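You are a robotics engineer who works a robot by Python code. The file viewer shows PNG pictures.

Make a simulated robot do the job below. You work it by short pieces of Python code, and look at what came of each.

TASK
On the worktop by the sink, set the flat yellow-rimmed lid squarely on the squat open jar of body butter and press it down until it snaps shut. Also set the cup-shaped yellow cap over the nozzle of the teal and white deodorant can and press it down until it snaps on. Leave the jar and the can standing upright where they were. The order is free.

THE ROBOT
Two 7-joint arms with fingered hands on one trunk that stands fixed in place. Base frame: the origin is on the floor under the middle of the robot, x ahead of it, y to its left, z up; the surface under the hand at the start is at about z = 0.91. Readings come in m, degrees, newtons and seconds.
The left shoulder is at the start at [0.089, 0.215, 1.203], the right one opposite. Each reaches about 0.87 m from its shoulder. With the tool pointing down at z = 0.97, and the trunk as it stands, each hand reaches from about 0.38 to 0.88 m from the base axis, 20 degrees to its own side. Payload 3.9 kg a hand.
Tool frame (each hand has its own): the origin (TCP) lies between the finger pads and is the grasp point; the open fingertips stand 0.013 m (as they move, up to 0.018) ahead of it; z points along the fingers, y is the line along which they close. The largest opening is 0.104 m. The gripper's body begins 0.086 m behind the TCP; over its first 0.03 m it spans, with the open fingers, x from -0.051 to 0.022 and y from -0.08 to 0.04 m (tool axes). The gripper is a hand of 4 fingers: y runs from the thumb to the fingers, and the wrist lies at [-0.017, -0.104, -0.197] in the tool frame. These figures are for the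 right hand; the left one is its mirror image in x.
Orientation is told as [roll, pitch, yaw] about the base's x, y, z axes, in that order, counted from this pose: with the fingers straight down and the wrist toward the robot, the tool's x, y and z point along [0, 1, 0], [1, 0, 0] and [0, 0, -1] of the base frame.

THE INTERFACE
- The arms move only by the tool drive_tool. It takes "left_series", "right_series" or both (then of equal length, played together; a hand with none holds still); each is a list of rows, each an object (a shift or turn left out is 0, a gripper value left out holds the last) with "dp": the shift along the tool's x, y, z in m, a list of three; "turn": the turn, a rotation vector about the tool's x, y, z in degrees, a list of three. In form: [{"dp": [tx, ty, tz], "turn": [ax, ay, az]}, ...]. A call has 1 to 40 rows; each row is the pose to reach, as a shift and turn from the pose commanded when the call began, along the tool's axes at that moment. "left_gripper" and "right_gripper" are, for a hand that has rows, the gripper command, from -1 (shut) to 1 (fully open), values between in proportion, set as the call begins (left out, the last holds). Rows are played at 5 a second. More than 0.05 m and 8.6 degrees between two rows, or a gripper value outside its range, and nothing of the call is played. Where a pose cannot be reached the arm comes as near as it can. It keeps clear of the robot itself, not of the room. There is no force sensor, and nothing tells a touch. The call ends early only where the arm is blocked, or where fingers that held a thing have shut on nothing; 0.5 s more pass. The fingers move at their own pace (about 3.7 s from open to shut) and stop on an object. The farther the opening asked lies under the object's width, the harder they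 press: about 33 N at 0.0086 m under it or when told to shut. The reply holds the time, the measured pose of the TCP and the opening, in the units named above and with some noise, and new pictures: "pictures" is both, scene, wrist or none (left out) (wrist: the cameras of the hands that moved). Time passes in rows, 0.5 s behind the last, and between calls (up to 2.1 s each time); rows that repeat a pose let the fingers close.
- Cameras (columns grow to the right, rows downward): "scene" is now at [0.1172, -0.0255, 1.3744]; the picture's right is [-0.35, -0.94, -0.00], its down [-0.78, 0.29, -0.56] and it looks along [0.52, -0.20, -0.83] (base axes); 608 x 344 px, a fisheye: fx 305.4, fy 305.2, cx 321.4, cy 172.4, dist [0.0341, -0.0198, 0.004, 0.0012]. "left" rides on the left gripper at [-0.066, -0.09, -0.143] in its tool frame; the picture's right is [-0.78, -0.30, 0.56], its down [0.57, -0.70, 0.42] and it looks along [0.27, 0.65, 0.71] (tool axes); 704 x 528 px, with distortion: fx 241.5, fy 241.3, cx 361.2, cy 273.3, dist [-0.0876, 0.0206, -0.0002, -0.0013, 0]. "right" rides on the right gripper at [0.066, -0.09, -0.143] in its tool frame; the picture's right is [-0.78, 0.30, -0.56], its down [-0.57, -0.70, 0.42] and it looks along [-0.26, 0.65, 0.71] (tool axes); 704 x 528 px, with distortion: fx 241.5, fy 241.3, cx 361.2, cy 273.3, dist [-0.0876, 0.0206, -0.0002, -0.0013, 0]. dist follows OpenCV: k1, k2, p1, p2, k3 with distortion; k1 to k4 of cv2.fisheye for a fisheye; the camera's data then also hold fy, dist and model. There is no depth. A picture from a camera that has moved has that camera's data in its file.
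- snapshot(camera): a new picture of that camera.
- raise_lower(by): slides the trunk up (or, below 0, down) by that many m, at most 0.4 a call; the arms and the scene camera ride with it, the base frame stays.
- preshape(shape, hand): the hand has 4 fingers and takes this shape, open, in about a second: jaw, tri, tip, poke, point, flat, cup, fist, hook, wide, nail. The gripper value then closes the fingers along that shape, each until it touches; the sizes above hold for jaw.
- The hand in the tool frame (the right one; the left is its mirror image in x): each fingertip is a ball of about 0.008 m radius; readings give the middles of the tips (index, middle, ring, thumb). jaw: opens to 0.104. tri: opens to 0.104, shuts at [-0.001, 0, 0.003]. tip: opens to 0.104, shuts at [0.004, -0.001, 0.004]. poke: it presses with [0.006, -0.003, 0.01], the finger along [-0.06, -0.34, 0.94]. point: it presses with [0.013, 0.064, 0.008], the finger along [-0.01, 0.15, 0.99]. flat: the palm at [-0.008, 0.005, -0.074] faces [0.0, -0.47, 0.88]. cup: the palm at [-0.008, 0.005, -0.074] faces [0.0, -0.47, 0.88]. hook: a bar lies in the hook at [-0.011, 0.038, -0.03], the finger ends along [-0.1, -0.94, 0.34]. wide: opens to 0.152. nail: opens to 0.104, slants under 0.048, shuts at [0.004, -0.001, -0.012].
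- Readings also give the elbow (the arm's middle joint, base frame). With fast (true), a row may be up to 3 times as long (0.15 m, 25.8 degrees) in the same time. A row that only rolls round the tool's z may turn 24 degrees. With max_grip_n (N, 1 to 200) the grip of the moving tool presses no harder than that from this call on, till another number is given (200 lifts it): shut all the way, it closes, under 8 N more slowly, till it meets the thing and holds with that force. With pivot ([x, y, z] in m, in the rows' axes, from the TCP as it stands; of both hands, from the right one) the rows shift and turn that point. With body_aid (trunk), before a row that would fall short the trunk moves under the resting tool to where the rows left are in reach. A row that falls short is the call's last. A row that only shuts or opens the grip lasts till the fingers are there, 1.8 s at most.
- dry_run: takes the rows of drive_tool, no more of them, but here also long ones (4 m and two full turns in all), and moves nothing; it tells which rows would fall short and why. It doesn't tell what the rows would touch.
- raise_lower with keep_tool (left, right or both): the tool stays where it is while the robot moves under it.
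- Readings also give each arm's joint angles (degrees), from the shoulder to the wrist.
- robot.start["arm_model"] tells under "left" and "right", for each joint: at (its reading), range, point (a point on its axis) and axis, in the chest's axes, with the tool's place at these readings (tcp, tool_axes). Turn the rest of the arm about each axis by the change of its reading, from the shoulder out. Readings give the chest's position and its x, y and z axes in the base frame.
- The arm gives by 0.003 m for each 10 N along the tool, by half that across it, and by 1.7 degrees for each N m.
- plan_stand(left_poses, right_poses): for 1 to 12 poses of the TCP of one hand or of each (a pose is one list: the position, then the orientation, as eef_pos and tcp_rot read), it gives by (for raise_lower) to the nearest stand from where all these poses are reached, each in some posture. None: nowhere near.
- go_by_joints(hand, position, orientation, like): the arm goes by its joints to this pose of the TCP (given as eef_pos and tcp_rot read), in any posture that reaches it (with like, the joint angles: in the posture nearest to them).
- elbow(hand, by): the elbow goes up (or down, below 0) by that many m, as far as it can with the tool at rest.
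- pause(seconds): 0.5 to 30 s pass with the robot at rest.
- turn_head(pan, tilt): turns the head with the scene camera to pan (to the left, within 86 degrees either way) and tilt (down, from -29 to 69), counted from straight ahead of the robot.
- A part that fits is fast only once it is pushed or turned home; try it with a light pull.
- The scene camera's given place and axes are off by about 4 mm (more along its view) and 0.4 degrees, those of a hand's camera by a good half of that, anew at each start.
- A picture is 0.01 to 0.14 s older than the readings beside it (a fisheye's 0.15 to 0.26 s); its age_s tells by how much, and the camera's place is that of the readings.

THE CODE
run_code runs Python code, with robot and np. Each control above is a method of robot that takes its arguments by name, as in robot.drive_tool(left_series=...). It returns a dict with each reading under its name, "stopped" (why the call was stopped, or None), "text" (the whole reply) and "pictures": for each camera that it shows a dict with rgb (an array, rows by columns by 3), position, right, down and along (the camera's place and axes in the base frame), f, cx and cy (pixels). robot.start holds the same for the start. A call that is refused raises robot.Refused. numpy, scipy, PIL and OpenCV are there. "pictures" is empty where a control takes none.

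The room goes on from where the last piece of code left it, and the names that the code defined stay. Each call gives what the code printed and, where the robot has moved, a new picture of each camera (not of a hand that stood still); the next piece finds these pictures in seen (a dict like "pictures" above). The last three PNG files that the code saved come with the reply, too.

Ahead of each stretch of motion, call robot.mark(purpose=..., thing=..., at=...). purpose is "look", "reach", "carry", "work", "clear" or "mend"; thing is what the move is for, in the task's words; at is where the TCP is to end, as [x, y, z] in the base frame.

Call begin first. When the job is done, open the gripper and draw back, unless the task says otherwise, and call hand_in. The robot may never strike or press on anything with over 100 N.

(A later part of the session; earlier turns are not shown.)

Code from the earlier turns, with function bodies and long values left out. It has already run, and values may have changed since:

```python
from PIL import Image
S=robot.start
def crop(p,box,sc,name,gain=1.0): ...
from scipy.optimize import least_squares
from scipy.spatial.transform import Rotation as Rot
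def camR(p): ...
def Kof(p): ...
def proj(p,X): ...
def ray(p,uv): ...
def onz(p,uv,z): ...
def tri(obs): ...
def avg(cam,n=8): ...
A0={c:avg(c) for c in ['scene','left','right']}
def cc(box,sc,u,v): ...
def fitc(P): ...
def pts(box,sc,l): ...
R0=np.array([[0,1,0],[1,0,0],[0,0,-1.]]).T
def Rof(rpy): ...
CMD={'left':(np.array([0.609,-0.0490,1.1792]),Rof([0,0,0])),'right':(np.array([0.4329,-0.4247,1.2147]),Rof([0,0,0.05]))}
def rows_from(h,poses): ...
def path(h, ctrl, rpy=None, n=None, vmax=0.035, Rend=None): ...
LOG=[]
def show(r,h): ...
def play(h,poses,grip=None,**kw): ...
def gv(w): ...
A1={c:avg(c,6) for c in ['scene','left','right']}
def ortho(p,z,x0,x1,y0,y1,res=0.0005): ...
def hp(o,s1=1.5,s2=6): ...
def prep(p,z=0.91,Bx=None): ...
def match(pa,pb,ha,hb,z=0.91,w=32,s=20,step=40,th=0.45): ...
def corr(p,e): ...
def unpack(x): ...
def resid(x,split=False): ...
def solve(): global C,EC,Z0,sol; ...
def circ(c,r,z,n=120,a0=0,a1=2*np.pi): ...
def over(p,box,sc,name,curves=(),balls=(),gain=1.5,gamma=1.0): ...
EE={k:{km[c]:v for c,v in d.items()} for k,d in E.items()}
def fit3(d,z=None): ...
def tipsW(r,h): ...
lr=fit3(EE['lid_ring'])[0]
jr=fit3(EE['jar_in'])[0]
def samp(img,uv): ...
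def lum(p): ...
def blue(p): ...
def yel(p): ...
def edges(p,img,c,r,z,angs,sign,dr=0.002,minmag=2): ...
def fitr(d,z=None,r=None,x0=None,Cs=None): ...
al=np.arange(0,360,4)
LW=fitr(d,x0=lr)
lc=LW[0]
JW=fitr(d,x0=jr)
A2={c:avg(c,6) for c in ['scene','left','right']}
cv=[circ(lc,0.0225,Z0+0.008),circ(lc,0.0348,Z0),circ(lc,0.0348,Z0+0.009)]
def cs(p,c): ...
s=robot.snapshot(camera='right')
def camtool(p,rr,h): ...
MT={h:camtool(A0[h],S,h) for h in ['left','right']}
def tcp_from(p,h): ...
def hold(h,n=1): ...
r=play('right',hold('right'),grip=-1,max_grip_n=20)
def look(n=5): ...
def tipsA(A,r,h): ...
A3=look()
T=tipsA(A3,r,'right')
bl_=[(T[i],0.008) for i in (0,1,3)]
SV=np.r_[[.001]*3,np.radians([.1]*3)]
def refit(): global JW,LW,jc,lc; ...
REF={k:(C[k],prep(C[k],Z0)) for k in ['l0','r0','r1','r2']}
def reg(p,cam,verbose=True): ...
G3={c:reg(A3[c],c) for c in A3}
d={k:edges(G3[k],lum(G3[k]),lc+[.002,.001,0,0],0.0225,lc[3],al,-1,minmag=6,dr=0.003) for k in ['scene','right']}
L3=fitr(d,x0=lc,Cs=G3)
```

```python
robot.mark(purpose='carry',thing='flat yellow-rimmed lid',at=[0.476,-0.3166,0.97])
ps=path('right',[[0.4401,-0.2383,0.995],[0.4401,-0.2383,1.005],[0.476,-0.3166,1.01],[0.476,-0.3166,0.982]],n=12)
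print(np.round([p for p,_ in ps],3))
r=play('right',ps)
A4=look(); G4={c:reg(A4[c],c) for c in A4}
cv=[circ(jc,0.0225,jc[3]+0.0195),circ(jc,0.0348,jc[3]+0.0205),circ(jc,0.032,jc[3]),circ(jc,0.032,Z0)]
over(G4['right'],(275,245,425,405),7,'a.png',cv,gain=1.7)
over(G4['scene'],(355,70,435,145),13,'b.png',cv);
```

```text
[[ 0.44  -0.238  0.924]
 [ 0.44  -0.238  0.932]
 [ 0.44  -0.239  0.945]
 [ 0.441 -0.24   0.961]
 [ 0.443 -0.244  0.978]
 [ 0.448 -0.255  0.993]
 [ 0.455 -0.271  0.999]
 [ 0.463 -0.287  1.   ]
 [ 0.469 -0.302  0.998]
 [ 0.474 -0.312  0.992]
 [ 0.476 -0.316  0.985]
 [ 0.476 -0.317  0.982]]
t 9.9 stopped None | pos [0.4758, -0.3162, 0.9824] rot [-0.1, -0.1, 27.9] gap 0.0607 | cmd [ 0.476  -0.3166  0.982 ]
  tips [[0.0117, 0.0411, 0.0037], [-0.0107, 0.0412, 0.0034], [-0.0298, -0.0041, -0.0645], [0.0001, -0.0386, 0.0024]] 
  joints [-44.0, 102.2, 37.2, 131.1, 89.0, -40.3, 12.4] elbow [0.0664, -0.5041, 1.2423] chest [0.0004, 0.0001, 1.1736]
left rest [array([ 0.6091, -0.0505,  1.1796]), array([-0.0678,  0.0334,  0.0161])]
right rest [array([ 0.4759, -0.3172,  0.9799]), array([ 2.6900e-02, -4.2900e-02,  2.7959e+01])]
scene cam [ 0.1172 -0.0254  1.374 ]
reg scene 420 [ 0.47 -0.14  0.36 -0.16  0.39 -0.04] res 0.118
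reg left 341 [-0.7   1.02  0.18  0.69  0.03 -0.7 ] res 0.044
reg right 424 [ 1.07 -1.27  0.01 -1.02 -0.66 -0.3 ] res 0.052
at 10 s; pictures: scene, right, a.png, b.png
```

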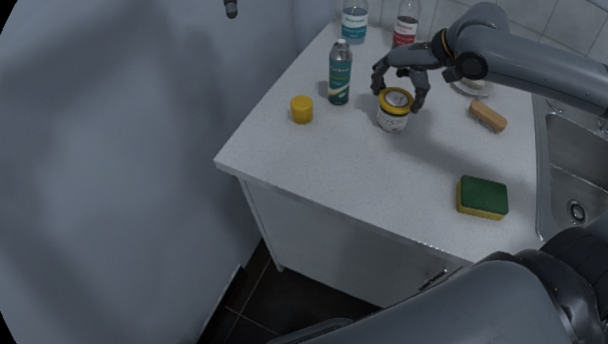

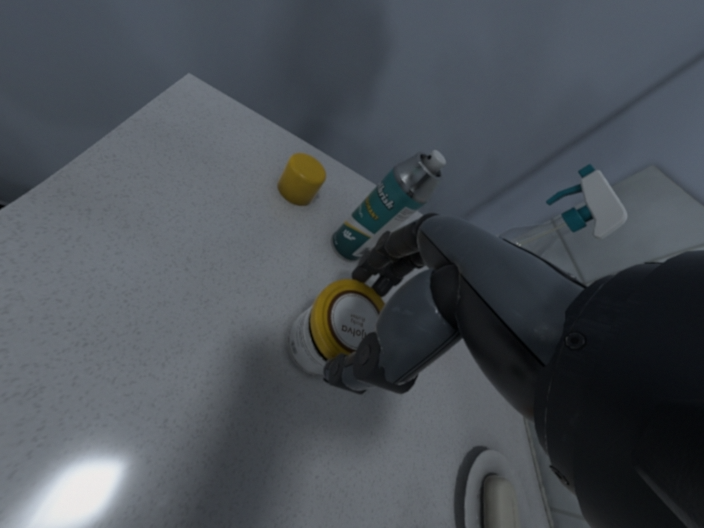

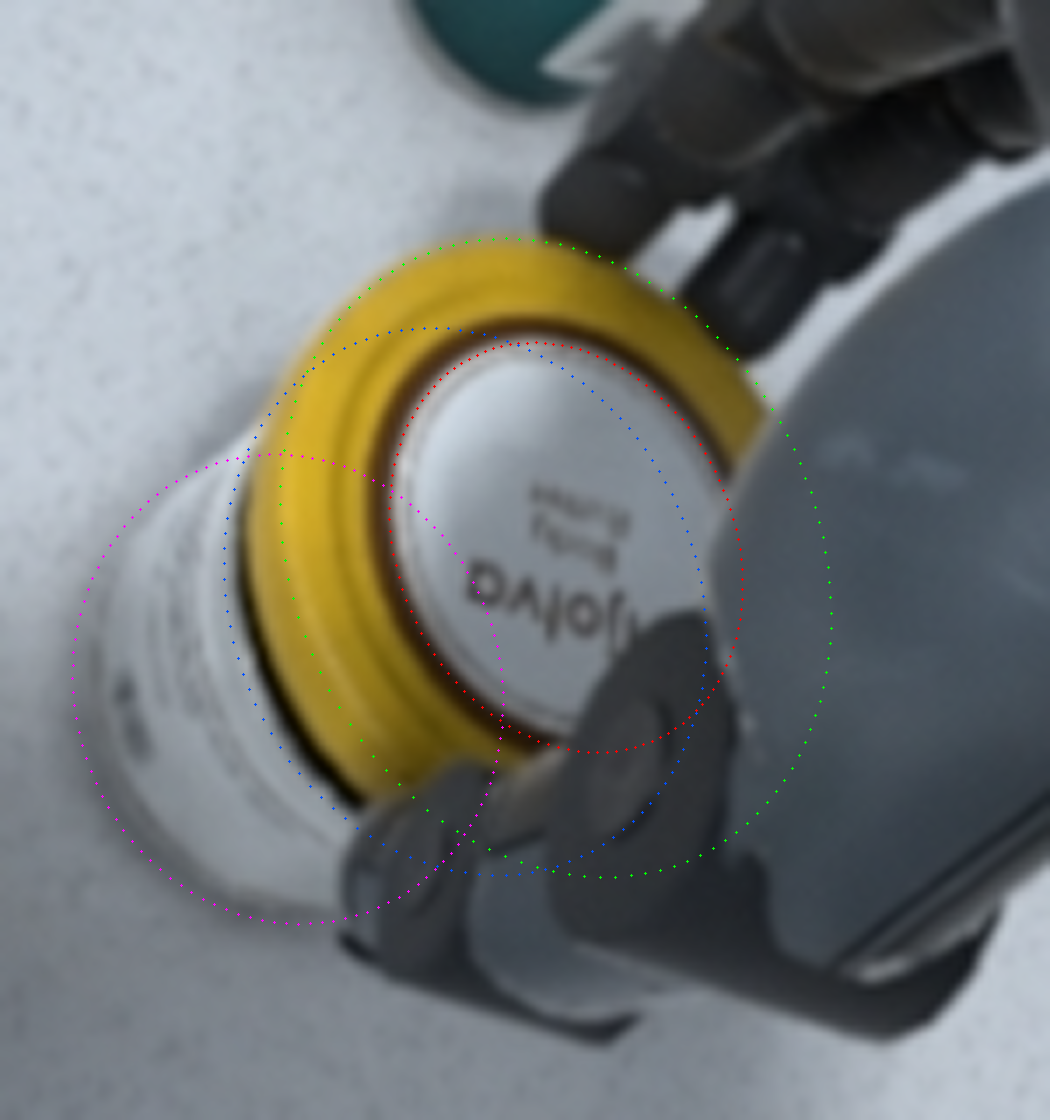

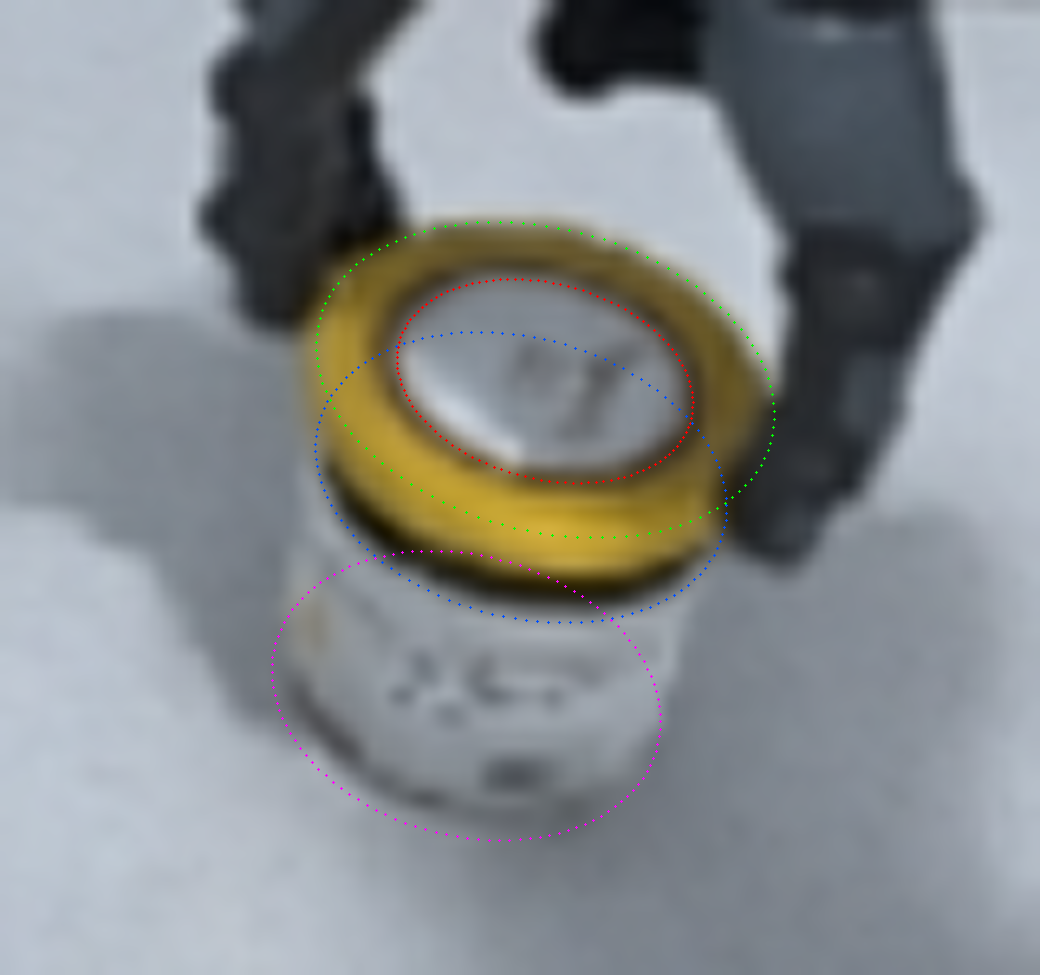

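```python
def onplane(p,uv,c,n):
    v=ray(p,uv); t=((c-p['position'])@n)/(v@n); return p['position']+v*t[:,None]
def fit5(d,Cs,rad,x0,w=None):
    def f(q):
        n=np.r_[q[3:5],1]; n=n/np.linalg.norm(n)
        return np.concatenate([(np.linalg.norm(onplane(Cs[k],v,q[:3],n)-q[:3],axis=1)-rad[k])*(w or {}).get(k,1) for k,v in d.items() if len(v)])
    s=least_squares(f,np.r_[x0,0,0],loss='cauchy',f_scale=0.0002,x_scale=[.001,.001,.001,.02,.02])
    return np.round(s.x[:3],4),np.round(np.degrees(s.x[3:]),1),np.round(np.median(np.abs(s.fun)),5)
def lidfit(G,z,c=None):
    c=jc if c is None else c
    d={k:edges(G[k],lum(G[k]),c,0.0225,z,al,-1,minmag=6,dr=0.003) for k in ['scene','right']}
    for k in d: print(k,fitr({k:d[k]},z=z,x0=np.r_[c[:2],.0225,z],Cs=G))
    print('right only, r fixed',fitr({'right':d['right']},r=0.02235,x0=np.r_[c[:2],.0225,z],Cs=G))
    o=fit5(d,G,{'scene':0.0216,'right':0.02235},[c[0],c[1],z],{'scene':.4}); print('5dof',o); return o
lidfit(G3,lc[3],lc+[.002,.001,0,0])
lidfit(G4,jc[3]+0.0195); print('jar',jc)
```

```text
scene (array([ 0.4415, -0.2377,  0.0216,  0.9188]), np.float64(0.00022), 90)
right (array([ 0.4419, -0.2377,  0.0224,  0.9188]), np.float64(4e-05), 66)
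right only, r fixed (array([ 0.4418, -0.2377,  0.0225,  0.9189]), np.float64(4e-05), 66)
5dof (array([ 0.4418, -0.2377,  0.9189]), array([-0. , -0.1]), np.float64(7e-05))
scene (array([ 0.4786, -0.316 ,  0.0217,  0.9796]), np.float64(0.00024), 79)
right (array([ 0.4776, -0.315 ,  0.0222,  0.9796]), np.float64(5e-05), 65)
right only, r fixed (array([ 0.4784, -0.3151,  0.0225,  0.9786]), np.float64(5e-05), 65)
5dof (array([ 0.477 , -0.3151,  0.9805]), array([0.9, 0.3]), np.float64(0.00012))
jar [ 0.4771 -0.3157  0.0304  0.9601]
at 10 s; pictures: none, as the robot has not moved
```

```python
robot.mark(purpose='carry',thing='flat yellow-rimmed lid',at=[0.4753,-0.3171,0.964])
Rr=CMD['right'][1]
r=play('right',[([0.4753,-0.3171,z],Rr) for z in (0.978,0.973,0.969,0.966,0.964)])
A5=look(); G5={c:reg(A5[c],c) for c in ['scene','right']}
o=lidfit(G5,jc[3]+0.003)
print('cam shift',G5['right']['position']-G4['right']['position'])
cv=[circ(jc,0.0225,jc[3]+0.002),circ(jc,0.0348,jc[3]+0.003),circ(jc,0.032,Z0)]
over(G5['right'],(275,245,425,405),7,'a.png',cv,gain=1.7)
over(G5['scene'],(355,70,435,145),13,'b.png',cv);
```

```text
t 11.2 stopped None | pos [0.4757, -0.3177, 0.9656] rot [-0.1, -0.2, 27.9] gap 0.0607 | cmd [ 0.4753 -0.3171  0.964 ]
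  tips [[0.0117, 0.0411, 0.0037], [-0.0107, 0.0412, 0.0034], [-0.0298, -0.0041, -0.0645], [0.0001, -0.0386, 0.0024]] 
  joints [-44.9, 103.3, 34.7, 131.0, 86.6, -36.9, 13.4] elbow [0.0686, -0.5033, 1.2494] chest [0.0, 0.0003, 1.1737]
left rest [array([ 0.6087, -0.0504,  1.1798]), array([-0.0775,  0.0159,  0.0068])]
right rest [array([ 0.477 , -0.3179,  0.9635]), array([-0.0339, -0.2639, 27.8112])]
scene cam [ 0.1168 -0.0252  1.374 ]
reg scene 419 [ 0.41 -0.27  0.32 -0.04  0.31 -0.01] res 0.127
reg right 434 [ 0.66 -0.72 -1.19 -0.77  0.2   1.22] res 0.049
scene (array([ 0.4773, -0.3158,  0.0214,  0.9631]), np.float64(0.00033), 90)
right (array([ 0.4777, -0.3161,  0.0223,  0.9631]), np.float64(6e-05), 65)
right only, r fixed (array([ 0.4779, -0.3161,  0.0225,  0.9628]), np.float64(6e-05), 65)
5dof (array([ 0.478 , -0.3161,  0.9626]), array([-0.1, -0.7]), np.float64(0.0001))
cam shift [-0.00078827 -0.00082078 -0.01650394]
at 11 s; pictures: scene, right, a.png, b.png
```

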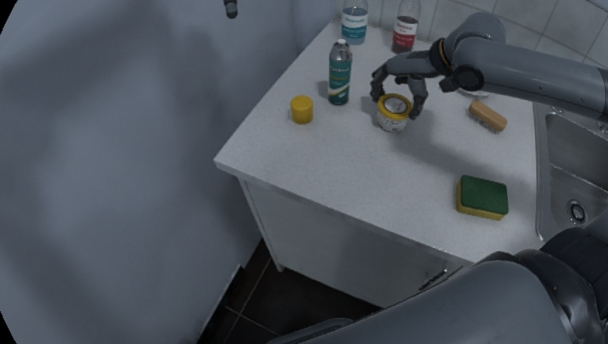

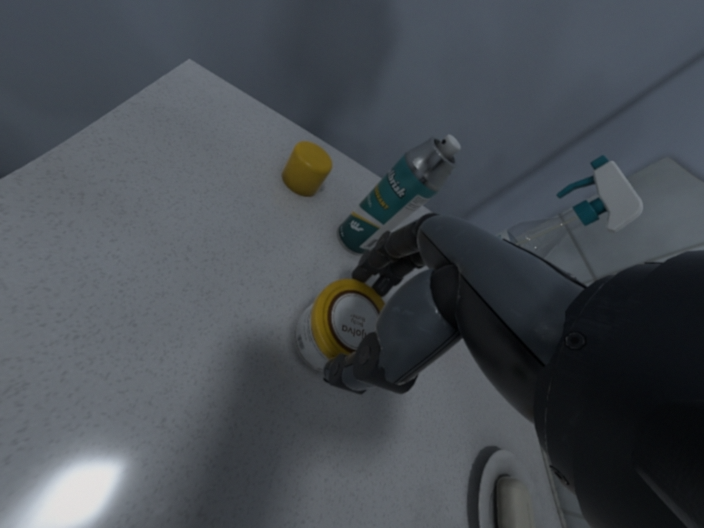

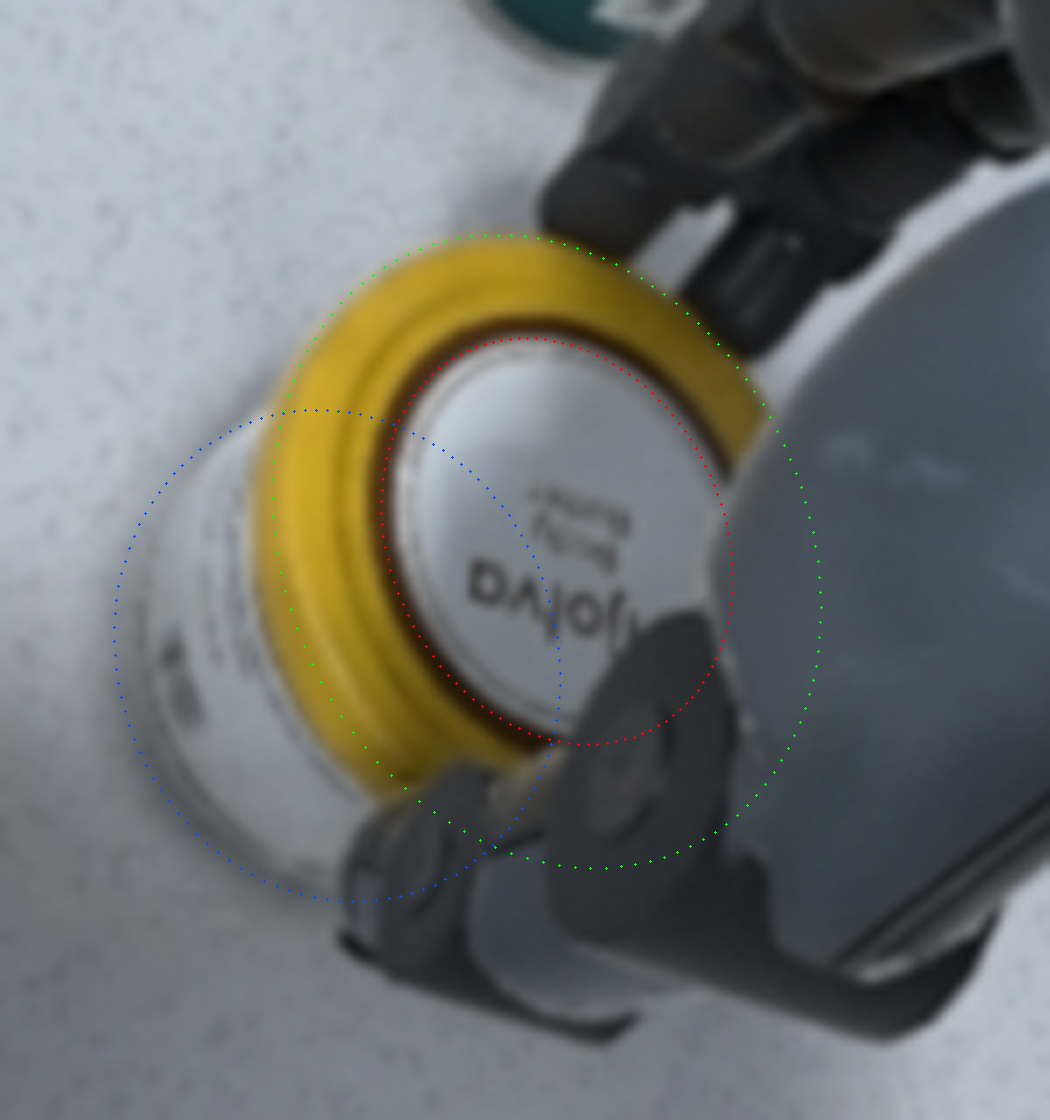

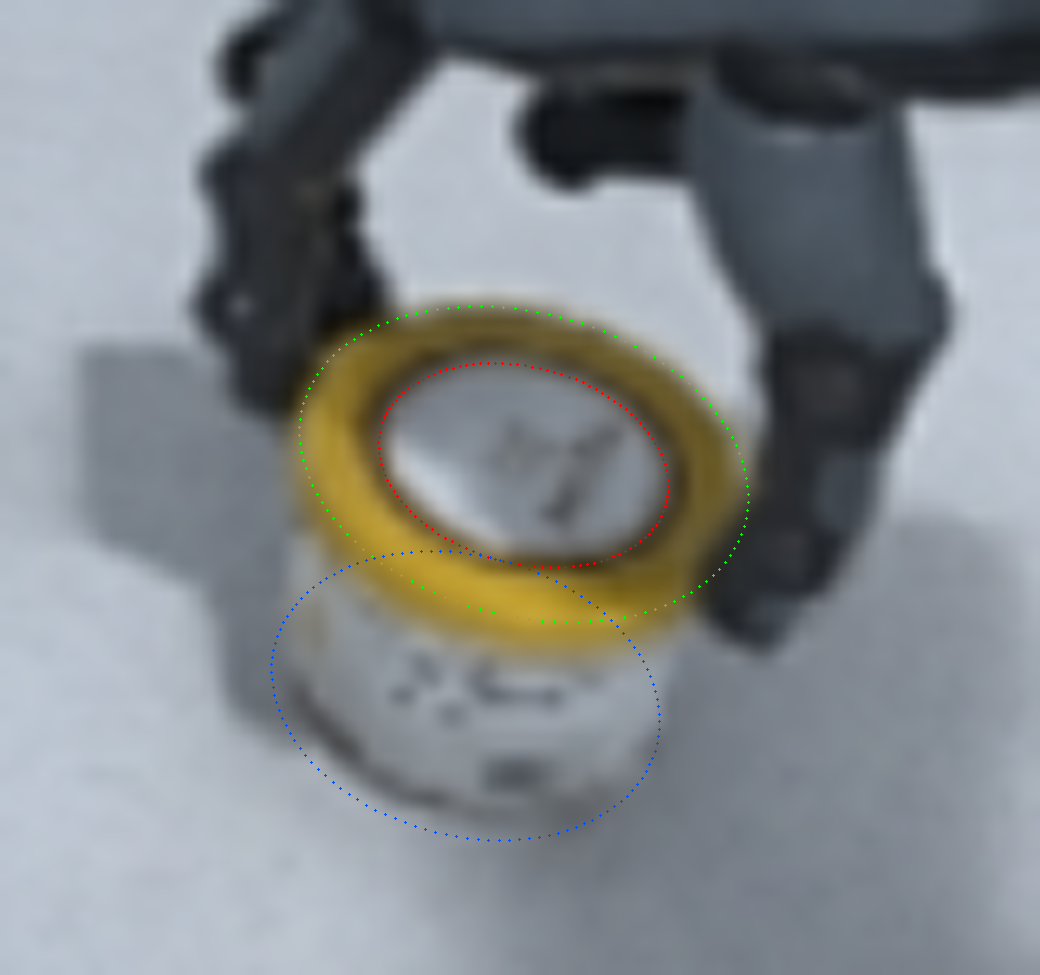

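```python
robot.mark(purpose='work',thing='flat yellow-rimmed lid',at=[0.475,-0.3172,0.957])
r=play('right',[([0.4753-0.0007*s,-0.3171-0.0002*s,0.964-0.007*s],Rr) for s in (0.15,0.4,0.7,1.0)],grip=-1,max_grip_n=33)
A6=look(); G6={c:reg(A6[c],c) for c in ['scene','right']}
o=lidfit(G6,jc[3]+0.002)
print('cam shift',G6['right']['position']-G4['right']['position'])
def tcpG(G,h='right'):
    p,e=tcp_from(G[h],h); return np.round(p,4),np.round(e,2)
for G in (G3,G4,G5,G6): print(tcpG(G))
over(G6['right'],(275,245,425,405),7,'a.png',cv,gain=1.7)
over(G6['scene'],(355,70,435,145),13,'b.png',cv);
```

```text
t 12.3 stopped None | pos [0.4747, -0.3174, 0.9639] rot [-0.3, -0.5, 27.9] gap 0.0552 | cmd [ 0.4746 -0.3173  0.957 ]
  tips [[0.0098, 0.0395, 0.004], [-0.0103, 0.0417, 0.0024], [-0.0298, -0.0041, -0.0645], [-0.0011, -0.0395, 0.0029]] 
  joints [-45.1, 103.3, 34.2, 131.1, 85.6, -36.2, 13.8] elbow [0.0686, -0.5033, 1.2494] chest [-0.0008, 0.0006, 1.1745]
left rest [array([ 0.6068, -0.0502,  1.18  ]), array([-0.181 ,  0.1017,  0.0694])]
right rest [array([ 0.4767, -0.318 ,  0.9624]), array([-0.3183, -0.5885, 27.8723])]
scene cam [ 0.1158 -0.0246  1.3743]
reg scene 418 [ 0.51 -0.48  0.37  0.19  0.25  0.15] res 0.131
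reg right 435 [ 0.04 -1.24 -1.01 -0.45  0.39  0.4 ] res 0.049
scene (array([ 0.4781, -0.3162,  0.0214,  0.9621]), np.float64(0.00028), 90)
right (array([ 0.4781, -0.3159,  0.0225,  0.9621]), np.float64(8e-05), 65)
right only, r fixed (array([ 0.4773, -0.3158,  0.0225,  0.9631]), np.float64(8e-05), 65)
5dof (array([ 0.4777, -0.3158,  0.9625]), array([-0.3, -0.4]), np.float64(0.0001))
cam shift [-2.16219021e-03 -3.61850258e-05 -1.86612379e-02]
(array([ 0.4413, -0.2392,  0.9203]), array([-0.26, -0.21, 28.02]))
(array([ 0.4778, -0.3169,  0.98  ]), array([-0.15, -0.14, 28.02]))
(array([ 0.4774, -0.3179,  0.9638]), array([-0.25, -0.26, 28.01]))
(array([ 0.4769, -0.3173,  0.9624]), array([-0.48, -0.57, 28.  ]))
at 12 s; pictures: scene, right, a.png, b.png
```

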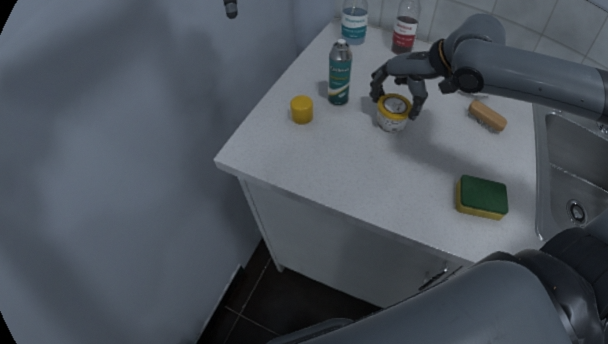

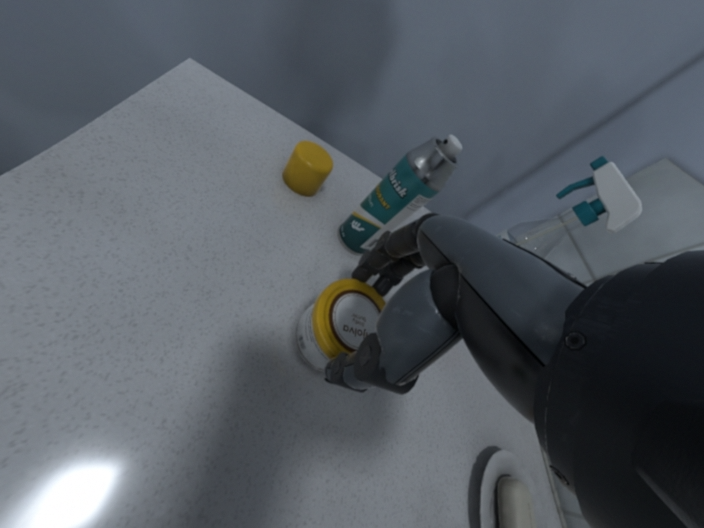

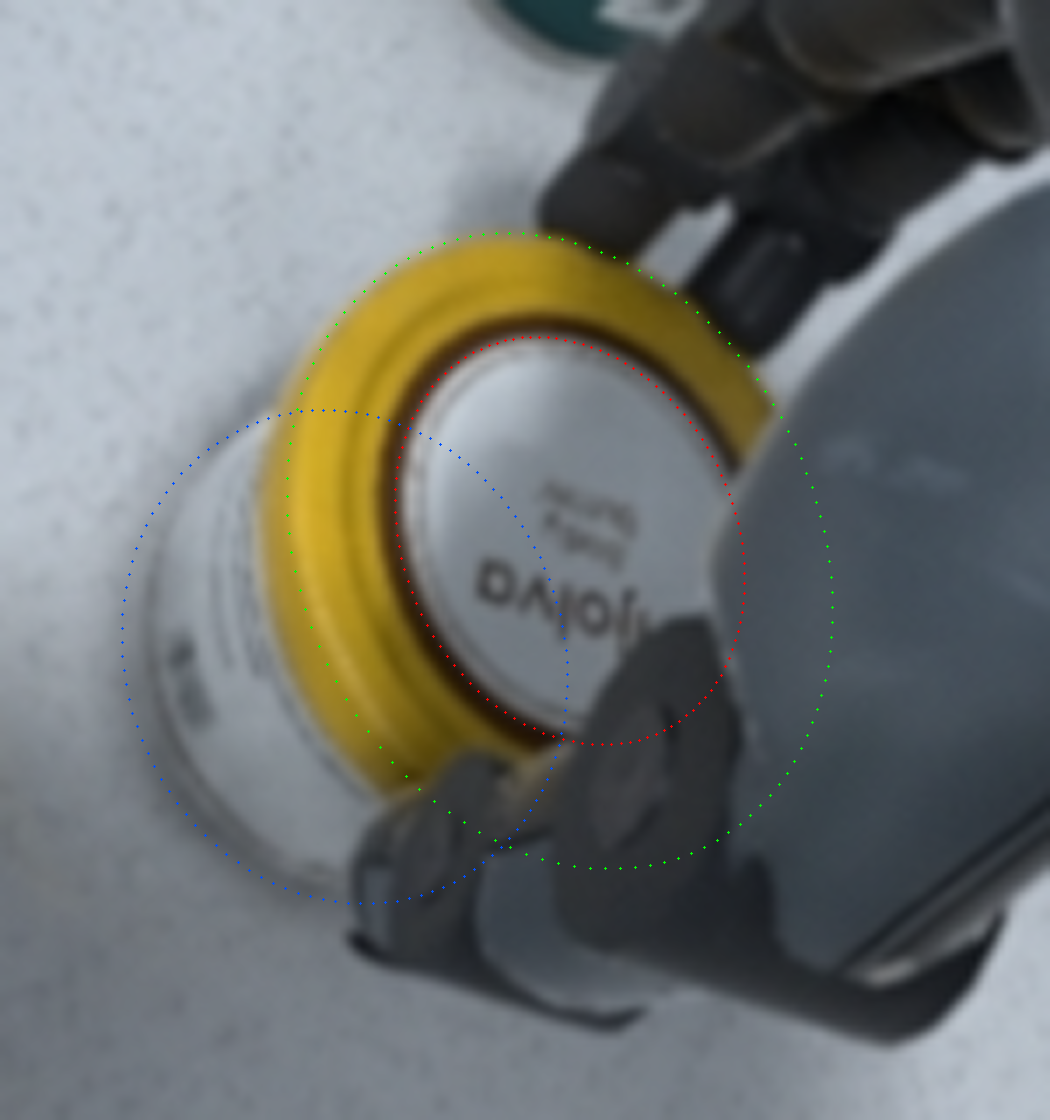

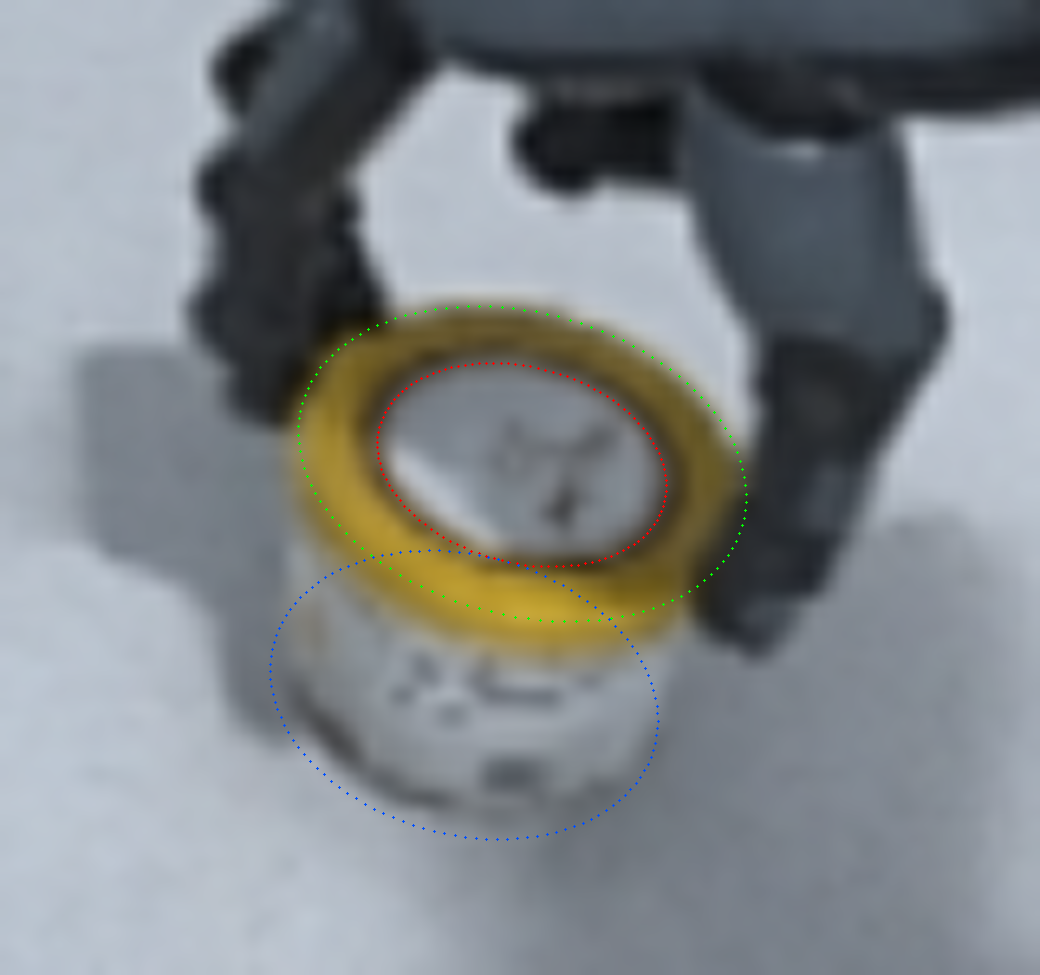

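```python
robot.mark(purpose='work',thing='flat yellow-rimmed lid',at=[0.4743,-0.3174,0.9515])
r=play('right',[([0.4746-0.0003*s,-0.3173-0.0001*s,0.957-0.0055*s],Rr) for s in (0.35,0.7,1.0)])
A7=look(); G7={c:reg(A7[c],c) for c in ['scene','right']}
o=lidfit(G7,jc[3]+0.002)
for G in (G4,G5,G6,G7): print(tcpG(G))
over(G7['right'],(275,245,425,405),7,'a.png',cv,gain=1.7)
over(G7['scene'],(355,70,435,145),13,'b.png',cv);
```

```text
t 13.1 stopped None | pos [0.4742, -0.316, 0.9638] rot [-0.4, -0.6, 27.9] gap 0.055 | cmd [ 0.4743 -0.3174  0.9515]
  tips [[0.0098, 0.0395, 0.004], [-0.0103, 0.0417, 0.0024], [-0.0298, -0.0041, -0.0645], [-0.0011, -0.0395, 0.0029]] 
  joints [-45.2, 103.8, 33.7, 131.1, 84.9, -35.4, 14.3] elbow [0.0719, -0.5025, 1.2515] chest [-0.0013, 0.0006, 1.1744]
left rest [array([ 0.6073, -0.0501,  1.1803]), array([-0.0916,  0.0366,  0.0519])]
right rest [array([ 0.4772, -0.3158,  0.9619]), array([-0.3634, -0.8125, 27.924 ])]
scene cam [ 0.1145 -0.0244  1.3744]
reg scene 423 [ 0.04 -0.69  0.04  0.41  0.23  0.16] res 0.135
reg right 436 [-0.03  0.73 -0.35  0.22 -0.24  0.82] res 0.051
scene (array([ 0.4769, -0.3152,  0.0214,  0.9621]), np.float64(0.00027), 90)
right (array([ 0.4772, -0.3157,  0.0223,  0.9621]), np.float64(6e-05), 62)
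right only, r fixed (array([ 0.4775, -0.3157,  0.023 ,  0.9617]), np.float64(6e-05), 62)
5dof (array([ 0.4777, -0.3157,  0.9613]), array([-0.1, -0.7]), np.float64(9e-05))
(array([ 0.4778, -0.3169,  0.98  ]), array([-0.15, -0.14, 28.02]))
(array([ 0.4774, -0.3179,  0.9638]), array([-0.25, -0.26, 28.01]))
(array([ 0.4769, -0.3173,  0.9624]), array([-0.48, -0.57, 28.  ]))
(array([ 0.4772, -0.3169,  0.9607]), array([-0.62, -0.76, 28.02]))
at 13 s; pictures: scene, a.png, b.png
```

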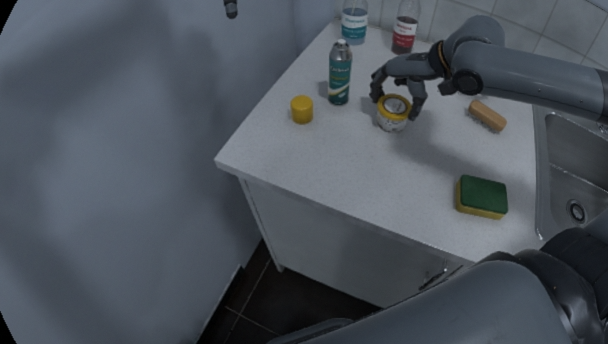

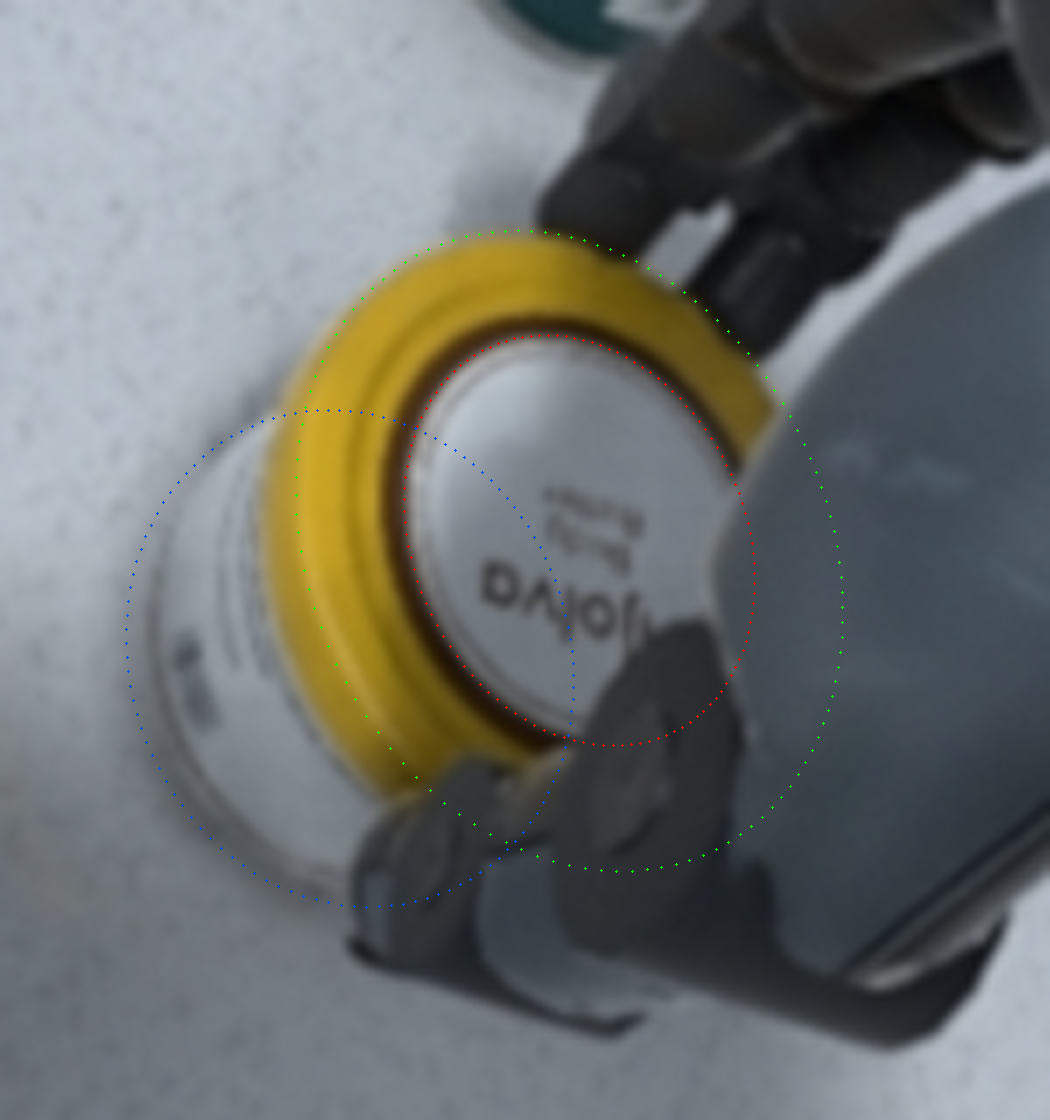

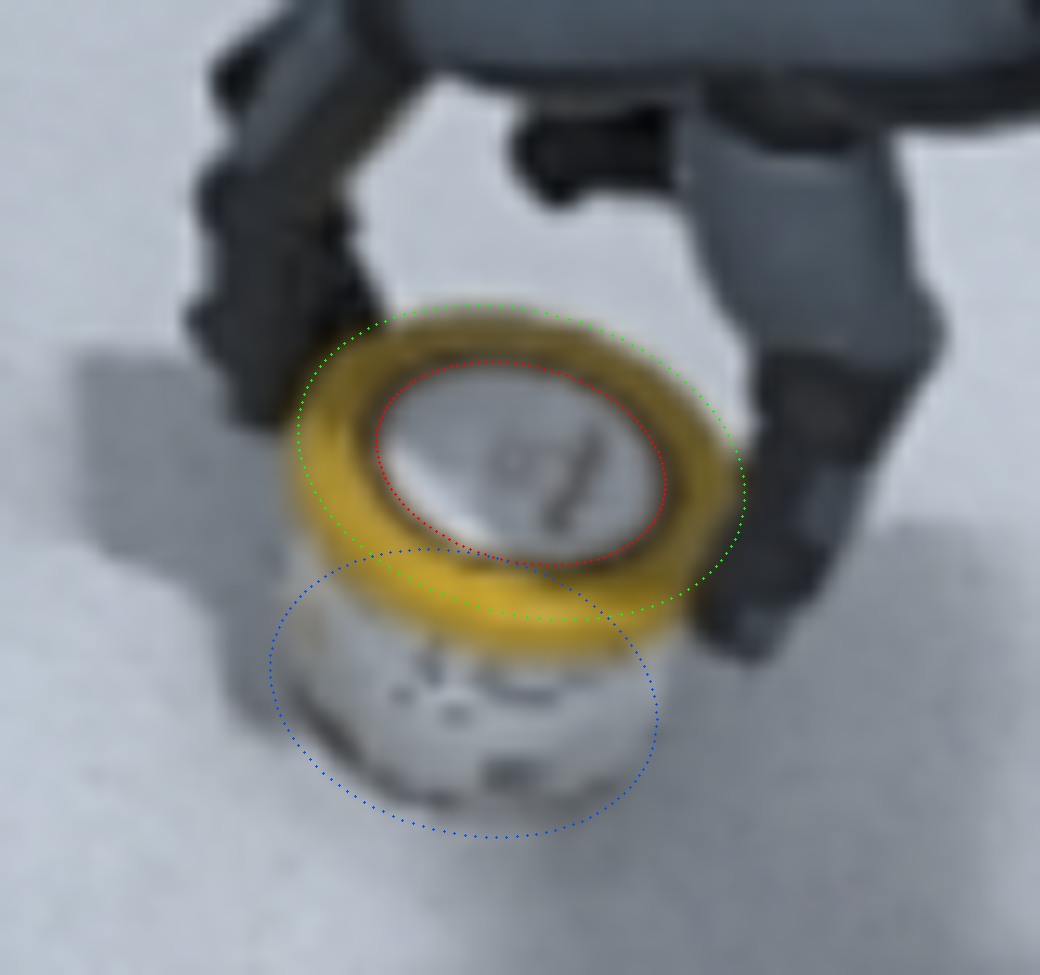

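```python
robot.mark(purpose='work',thing='flat yellow-rimmed lid',at=[0.4753,-0.3171,0.9675])
r=play('right',[([0.4743+0.001*s,-0.3174+0.0004*s,z],Rr) for s,z in ((0.3,0.955),(0.7,0.960),(1,0.9645),(1,0.9675))])
A8=look(); G8={c:reg(A8[c],c) for c in ['scene','right']}
o=lidfit(G8,jc[3]+0.005)
print(tcpG(G8))
a=over(G7['right'],(285,265,385,395),6,None,cv,gain=1.7); b=over(G8['right'],(285,265,385,395),6,None,cv,gain=1.7)
Image.fromarray(np.hstack([a,b])).save('a.png')
a=over(G7['scene'],(368,80,423,145),12,None,cv); b=over(G8['scene'],(368,80,423,145),12,None,cv)
Image.fromarray(np.hstack([a,b])).save('b.png')
```

```text
t 14.1 stopped None | pos [0.4753, -0.3173, 0.9676] rot [0.2, 0.1, 27.8] gap 0.0546 | cmd [ 0.4753 -0.317   0.9675]
  tips [[0.0098, 0.0395, 0.004], [-0.0103, 0.0417, 0.0024], [-0.0298, -0.0041, -0.0645], [-0.0011, -0.0395, 0.0029]] 
  joints [-44.2, 103.0, 34.4, 131.1, 86.8, -37.6, 13.3] elbow [0.0683, -0.5046, 1.2468] chest [0.0006, -0.0013, 1.1739]
left rest [array([ 0.6095, -0.0505,  1.1784]), array([0.0086, 0.2229, 0.0294])]
right rest [array([ 0.4772, -0.3169,  0.9655]), array([ 0.0884, -0.0641, 27.899 ])]
scene cam [ 0.1174 -0.0257  1.3738]
reg scene 421 [-0.   -0.12  0.29 -0.03  0.23  0.29] res 0.124
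reg right 437 [-0.09  0.92 -0.2  -0.12 -0.57  0.19] res 0.046
scene (array([ 0.4748, -0.314 ,  0.0214,  0.9651]), np.float64(0.0002), 57)
right (array([ 0.4759, -0.3166,  0.0221,  0.9651]), np.float64(6e-05), 65)
right only, r fixed (array([ 0.4773, -0.3168,  0.0236,  0.9633]), np.float64(6e-05), 65)
5dof (array([ 0.4786, -0.3168,  0.9614]), array([-1.1, -0.5]), np.float64(8e-05))
(array([ 0.4772, -0.318 ,  0.9641]), array([-0.14, -0.08, 27.95]))
at 14 s; pictures: scene, right, a.png, b.png
```

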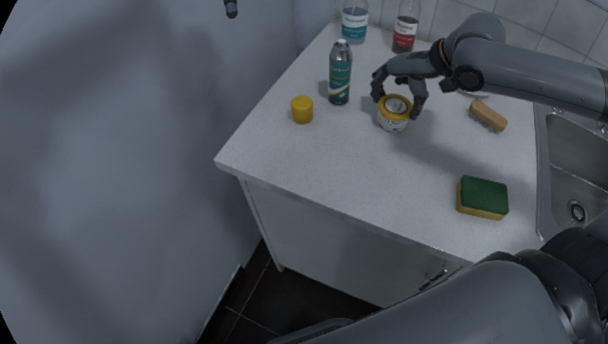

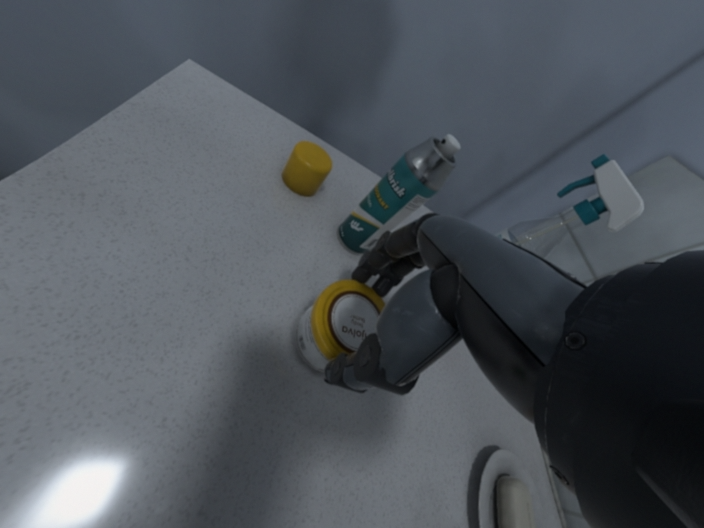

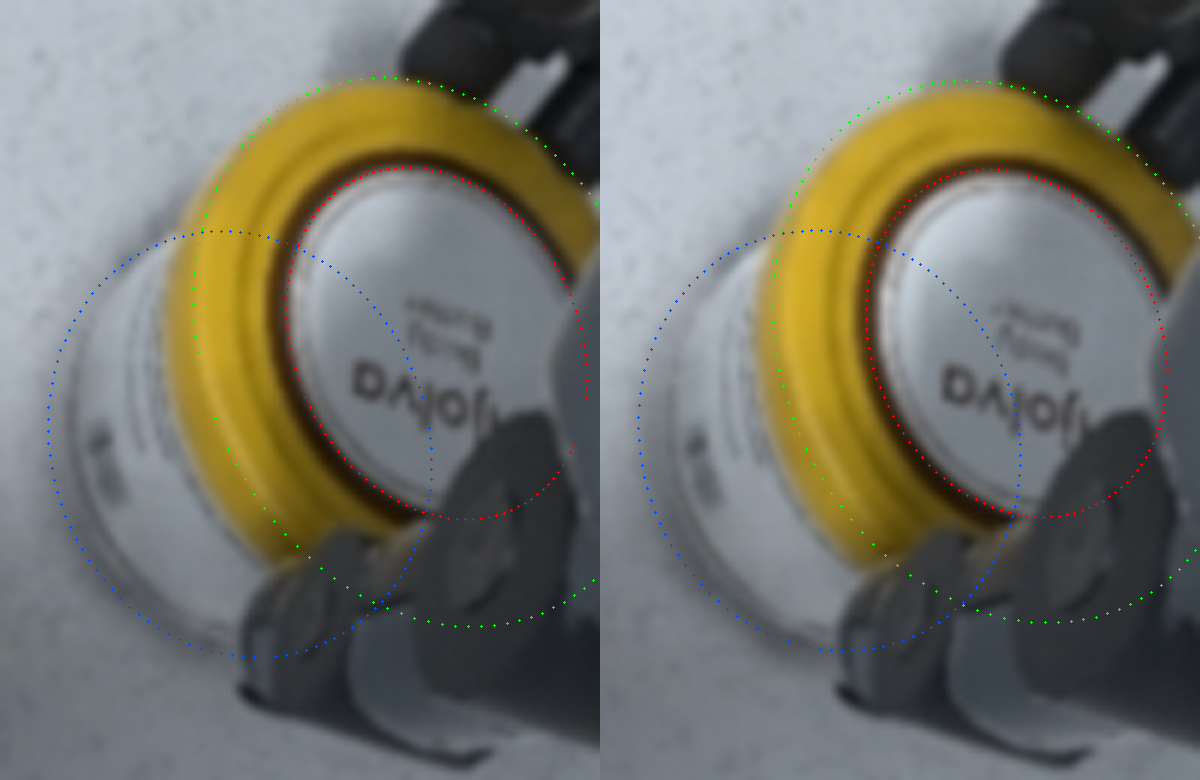

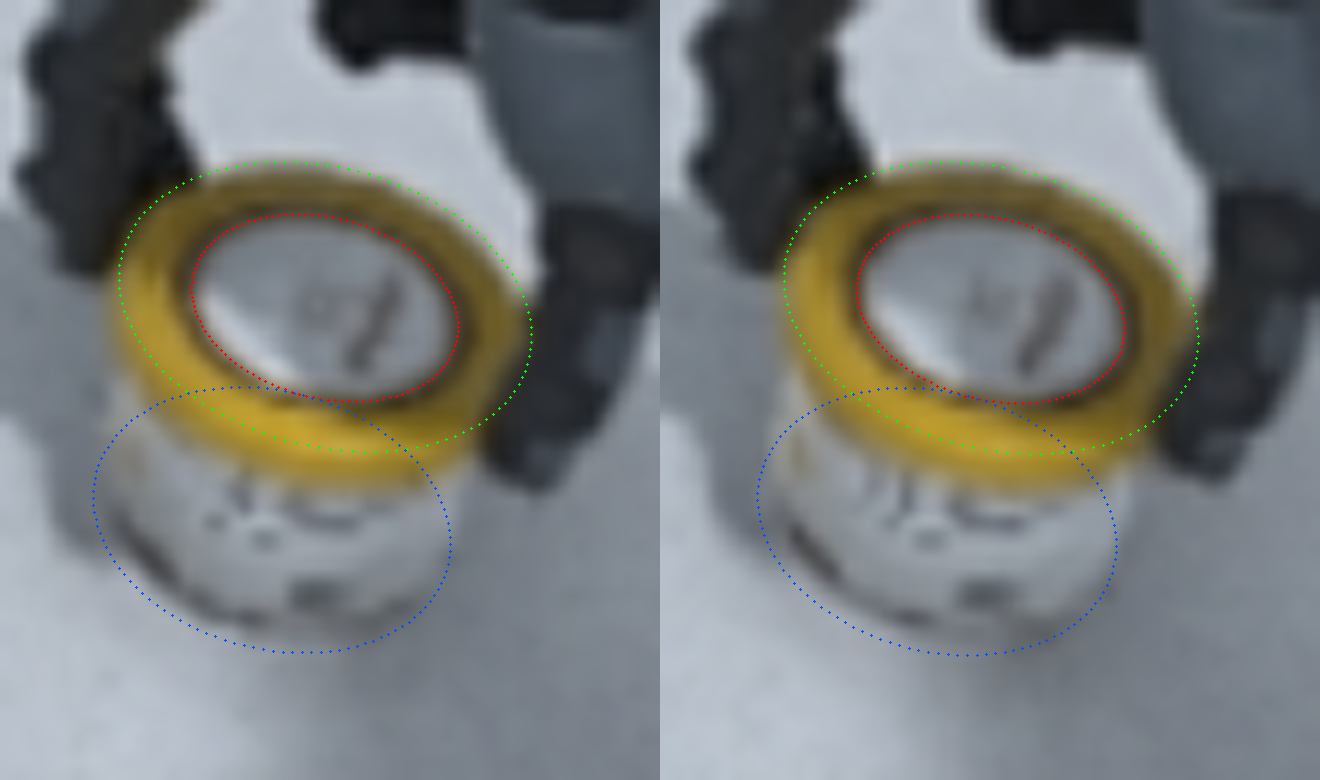

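```python
robot.mark(purpose='work',thing='flat yellow-rimmed lid',at=[0.4753,-0.317,0.9725])
r=play('right',[([0.4753,-0.317,z],Rr) for z in (0.970,0.9725)])
A9=look(); G9={c:reg(A9[c],c) for c in ['scene','right']}
o=lidfit(G9,jc[3]+0.007)
print(tcpG(G9))
a=over(G8['right'],(285,265,385,395),6,None,cv,gain=1.7); b=over(G9['right'],(285,265,385,395),6,None,cv,gain=1.7)
Image.fromarray(np.hstack([a,b])).save('a.png')
a=over(G8['scene'],(368,80,423,145),12,None,cv); b=over(G9['scene'],(368,80,423,145),12,None,cv)
Image.fromarray(np.hstack([a,b])).save('b.png')
```

```text
t 14.9 stopped None | pos [0.4751, -0.318, 0.9731] rot [0.1, 0.0, 27.8] gap 0.0542 | cmd [ 0.4753 -0.317   0.9725]
  tips [[0.0098, 0.0395, 0.004], [-0.0103, 0.0417, 0.0024], [-0.0298, -0.0041, -0.0645], [-0.0022, -0.0395, 0.0039]] 
  joints [-43.7, 102.4, 35.1, 131.3, 87.3, -38.7, 13.1] elbow [0.0684, -0.5063, 1.2448] chest [0.0004, -0.001, 1.1741]
left rest [array([ 0.6094, -0.0504,  1.1783]), array([-0.0021,  0.2185,  0.0261])]
right rest [array([ 0.4759, -0.3168,  0.9698]), array([ 0.149 , -0.1137, 27.9079])]
scene cam [ 0.1172 -0.0256  1.3739]
reg scene 421 [ 0.22 -0.56  0.15  0.24  0.32  0.08] res 0.122
reg right 435 [ 0.59 -0.77 -0.67 -0.09 -1.64  0.58] res 0.052
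scene (array([ 0.4782, -0.316 ,  0.0215,  0.9671]), np.float64(0.00021), 90)
right (array([ 0.4788, -0.3163,  0.0227,  0.9671]), np.float64(7e-05), 71)
right only, r fixed (array([ 0.4771, -0.3161,  0.0225,  0.9693]), np.float64(6e-05), 71)
5dof (array([ 0.4786, -0.3161,  0.9671]), array([-1. , -0.9]), np.float64(0.0001))
(array([ 0.4769, -0.3171,  0.97  ]), array([-0.18, -0.18, 27.94]))
at 15 s; pictures: scene, right, a.png, b.png
```

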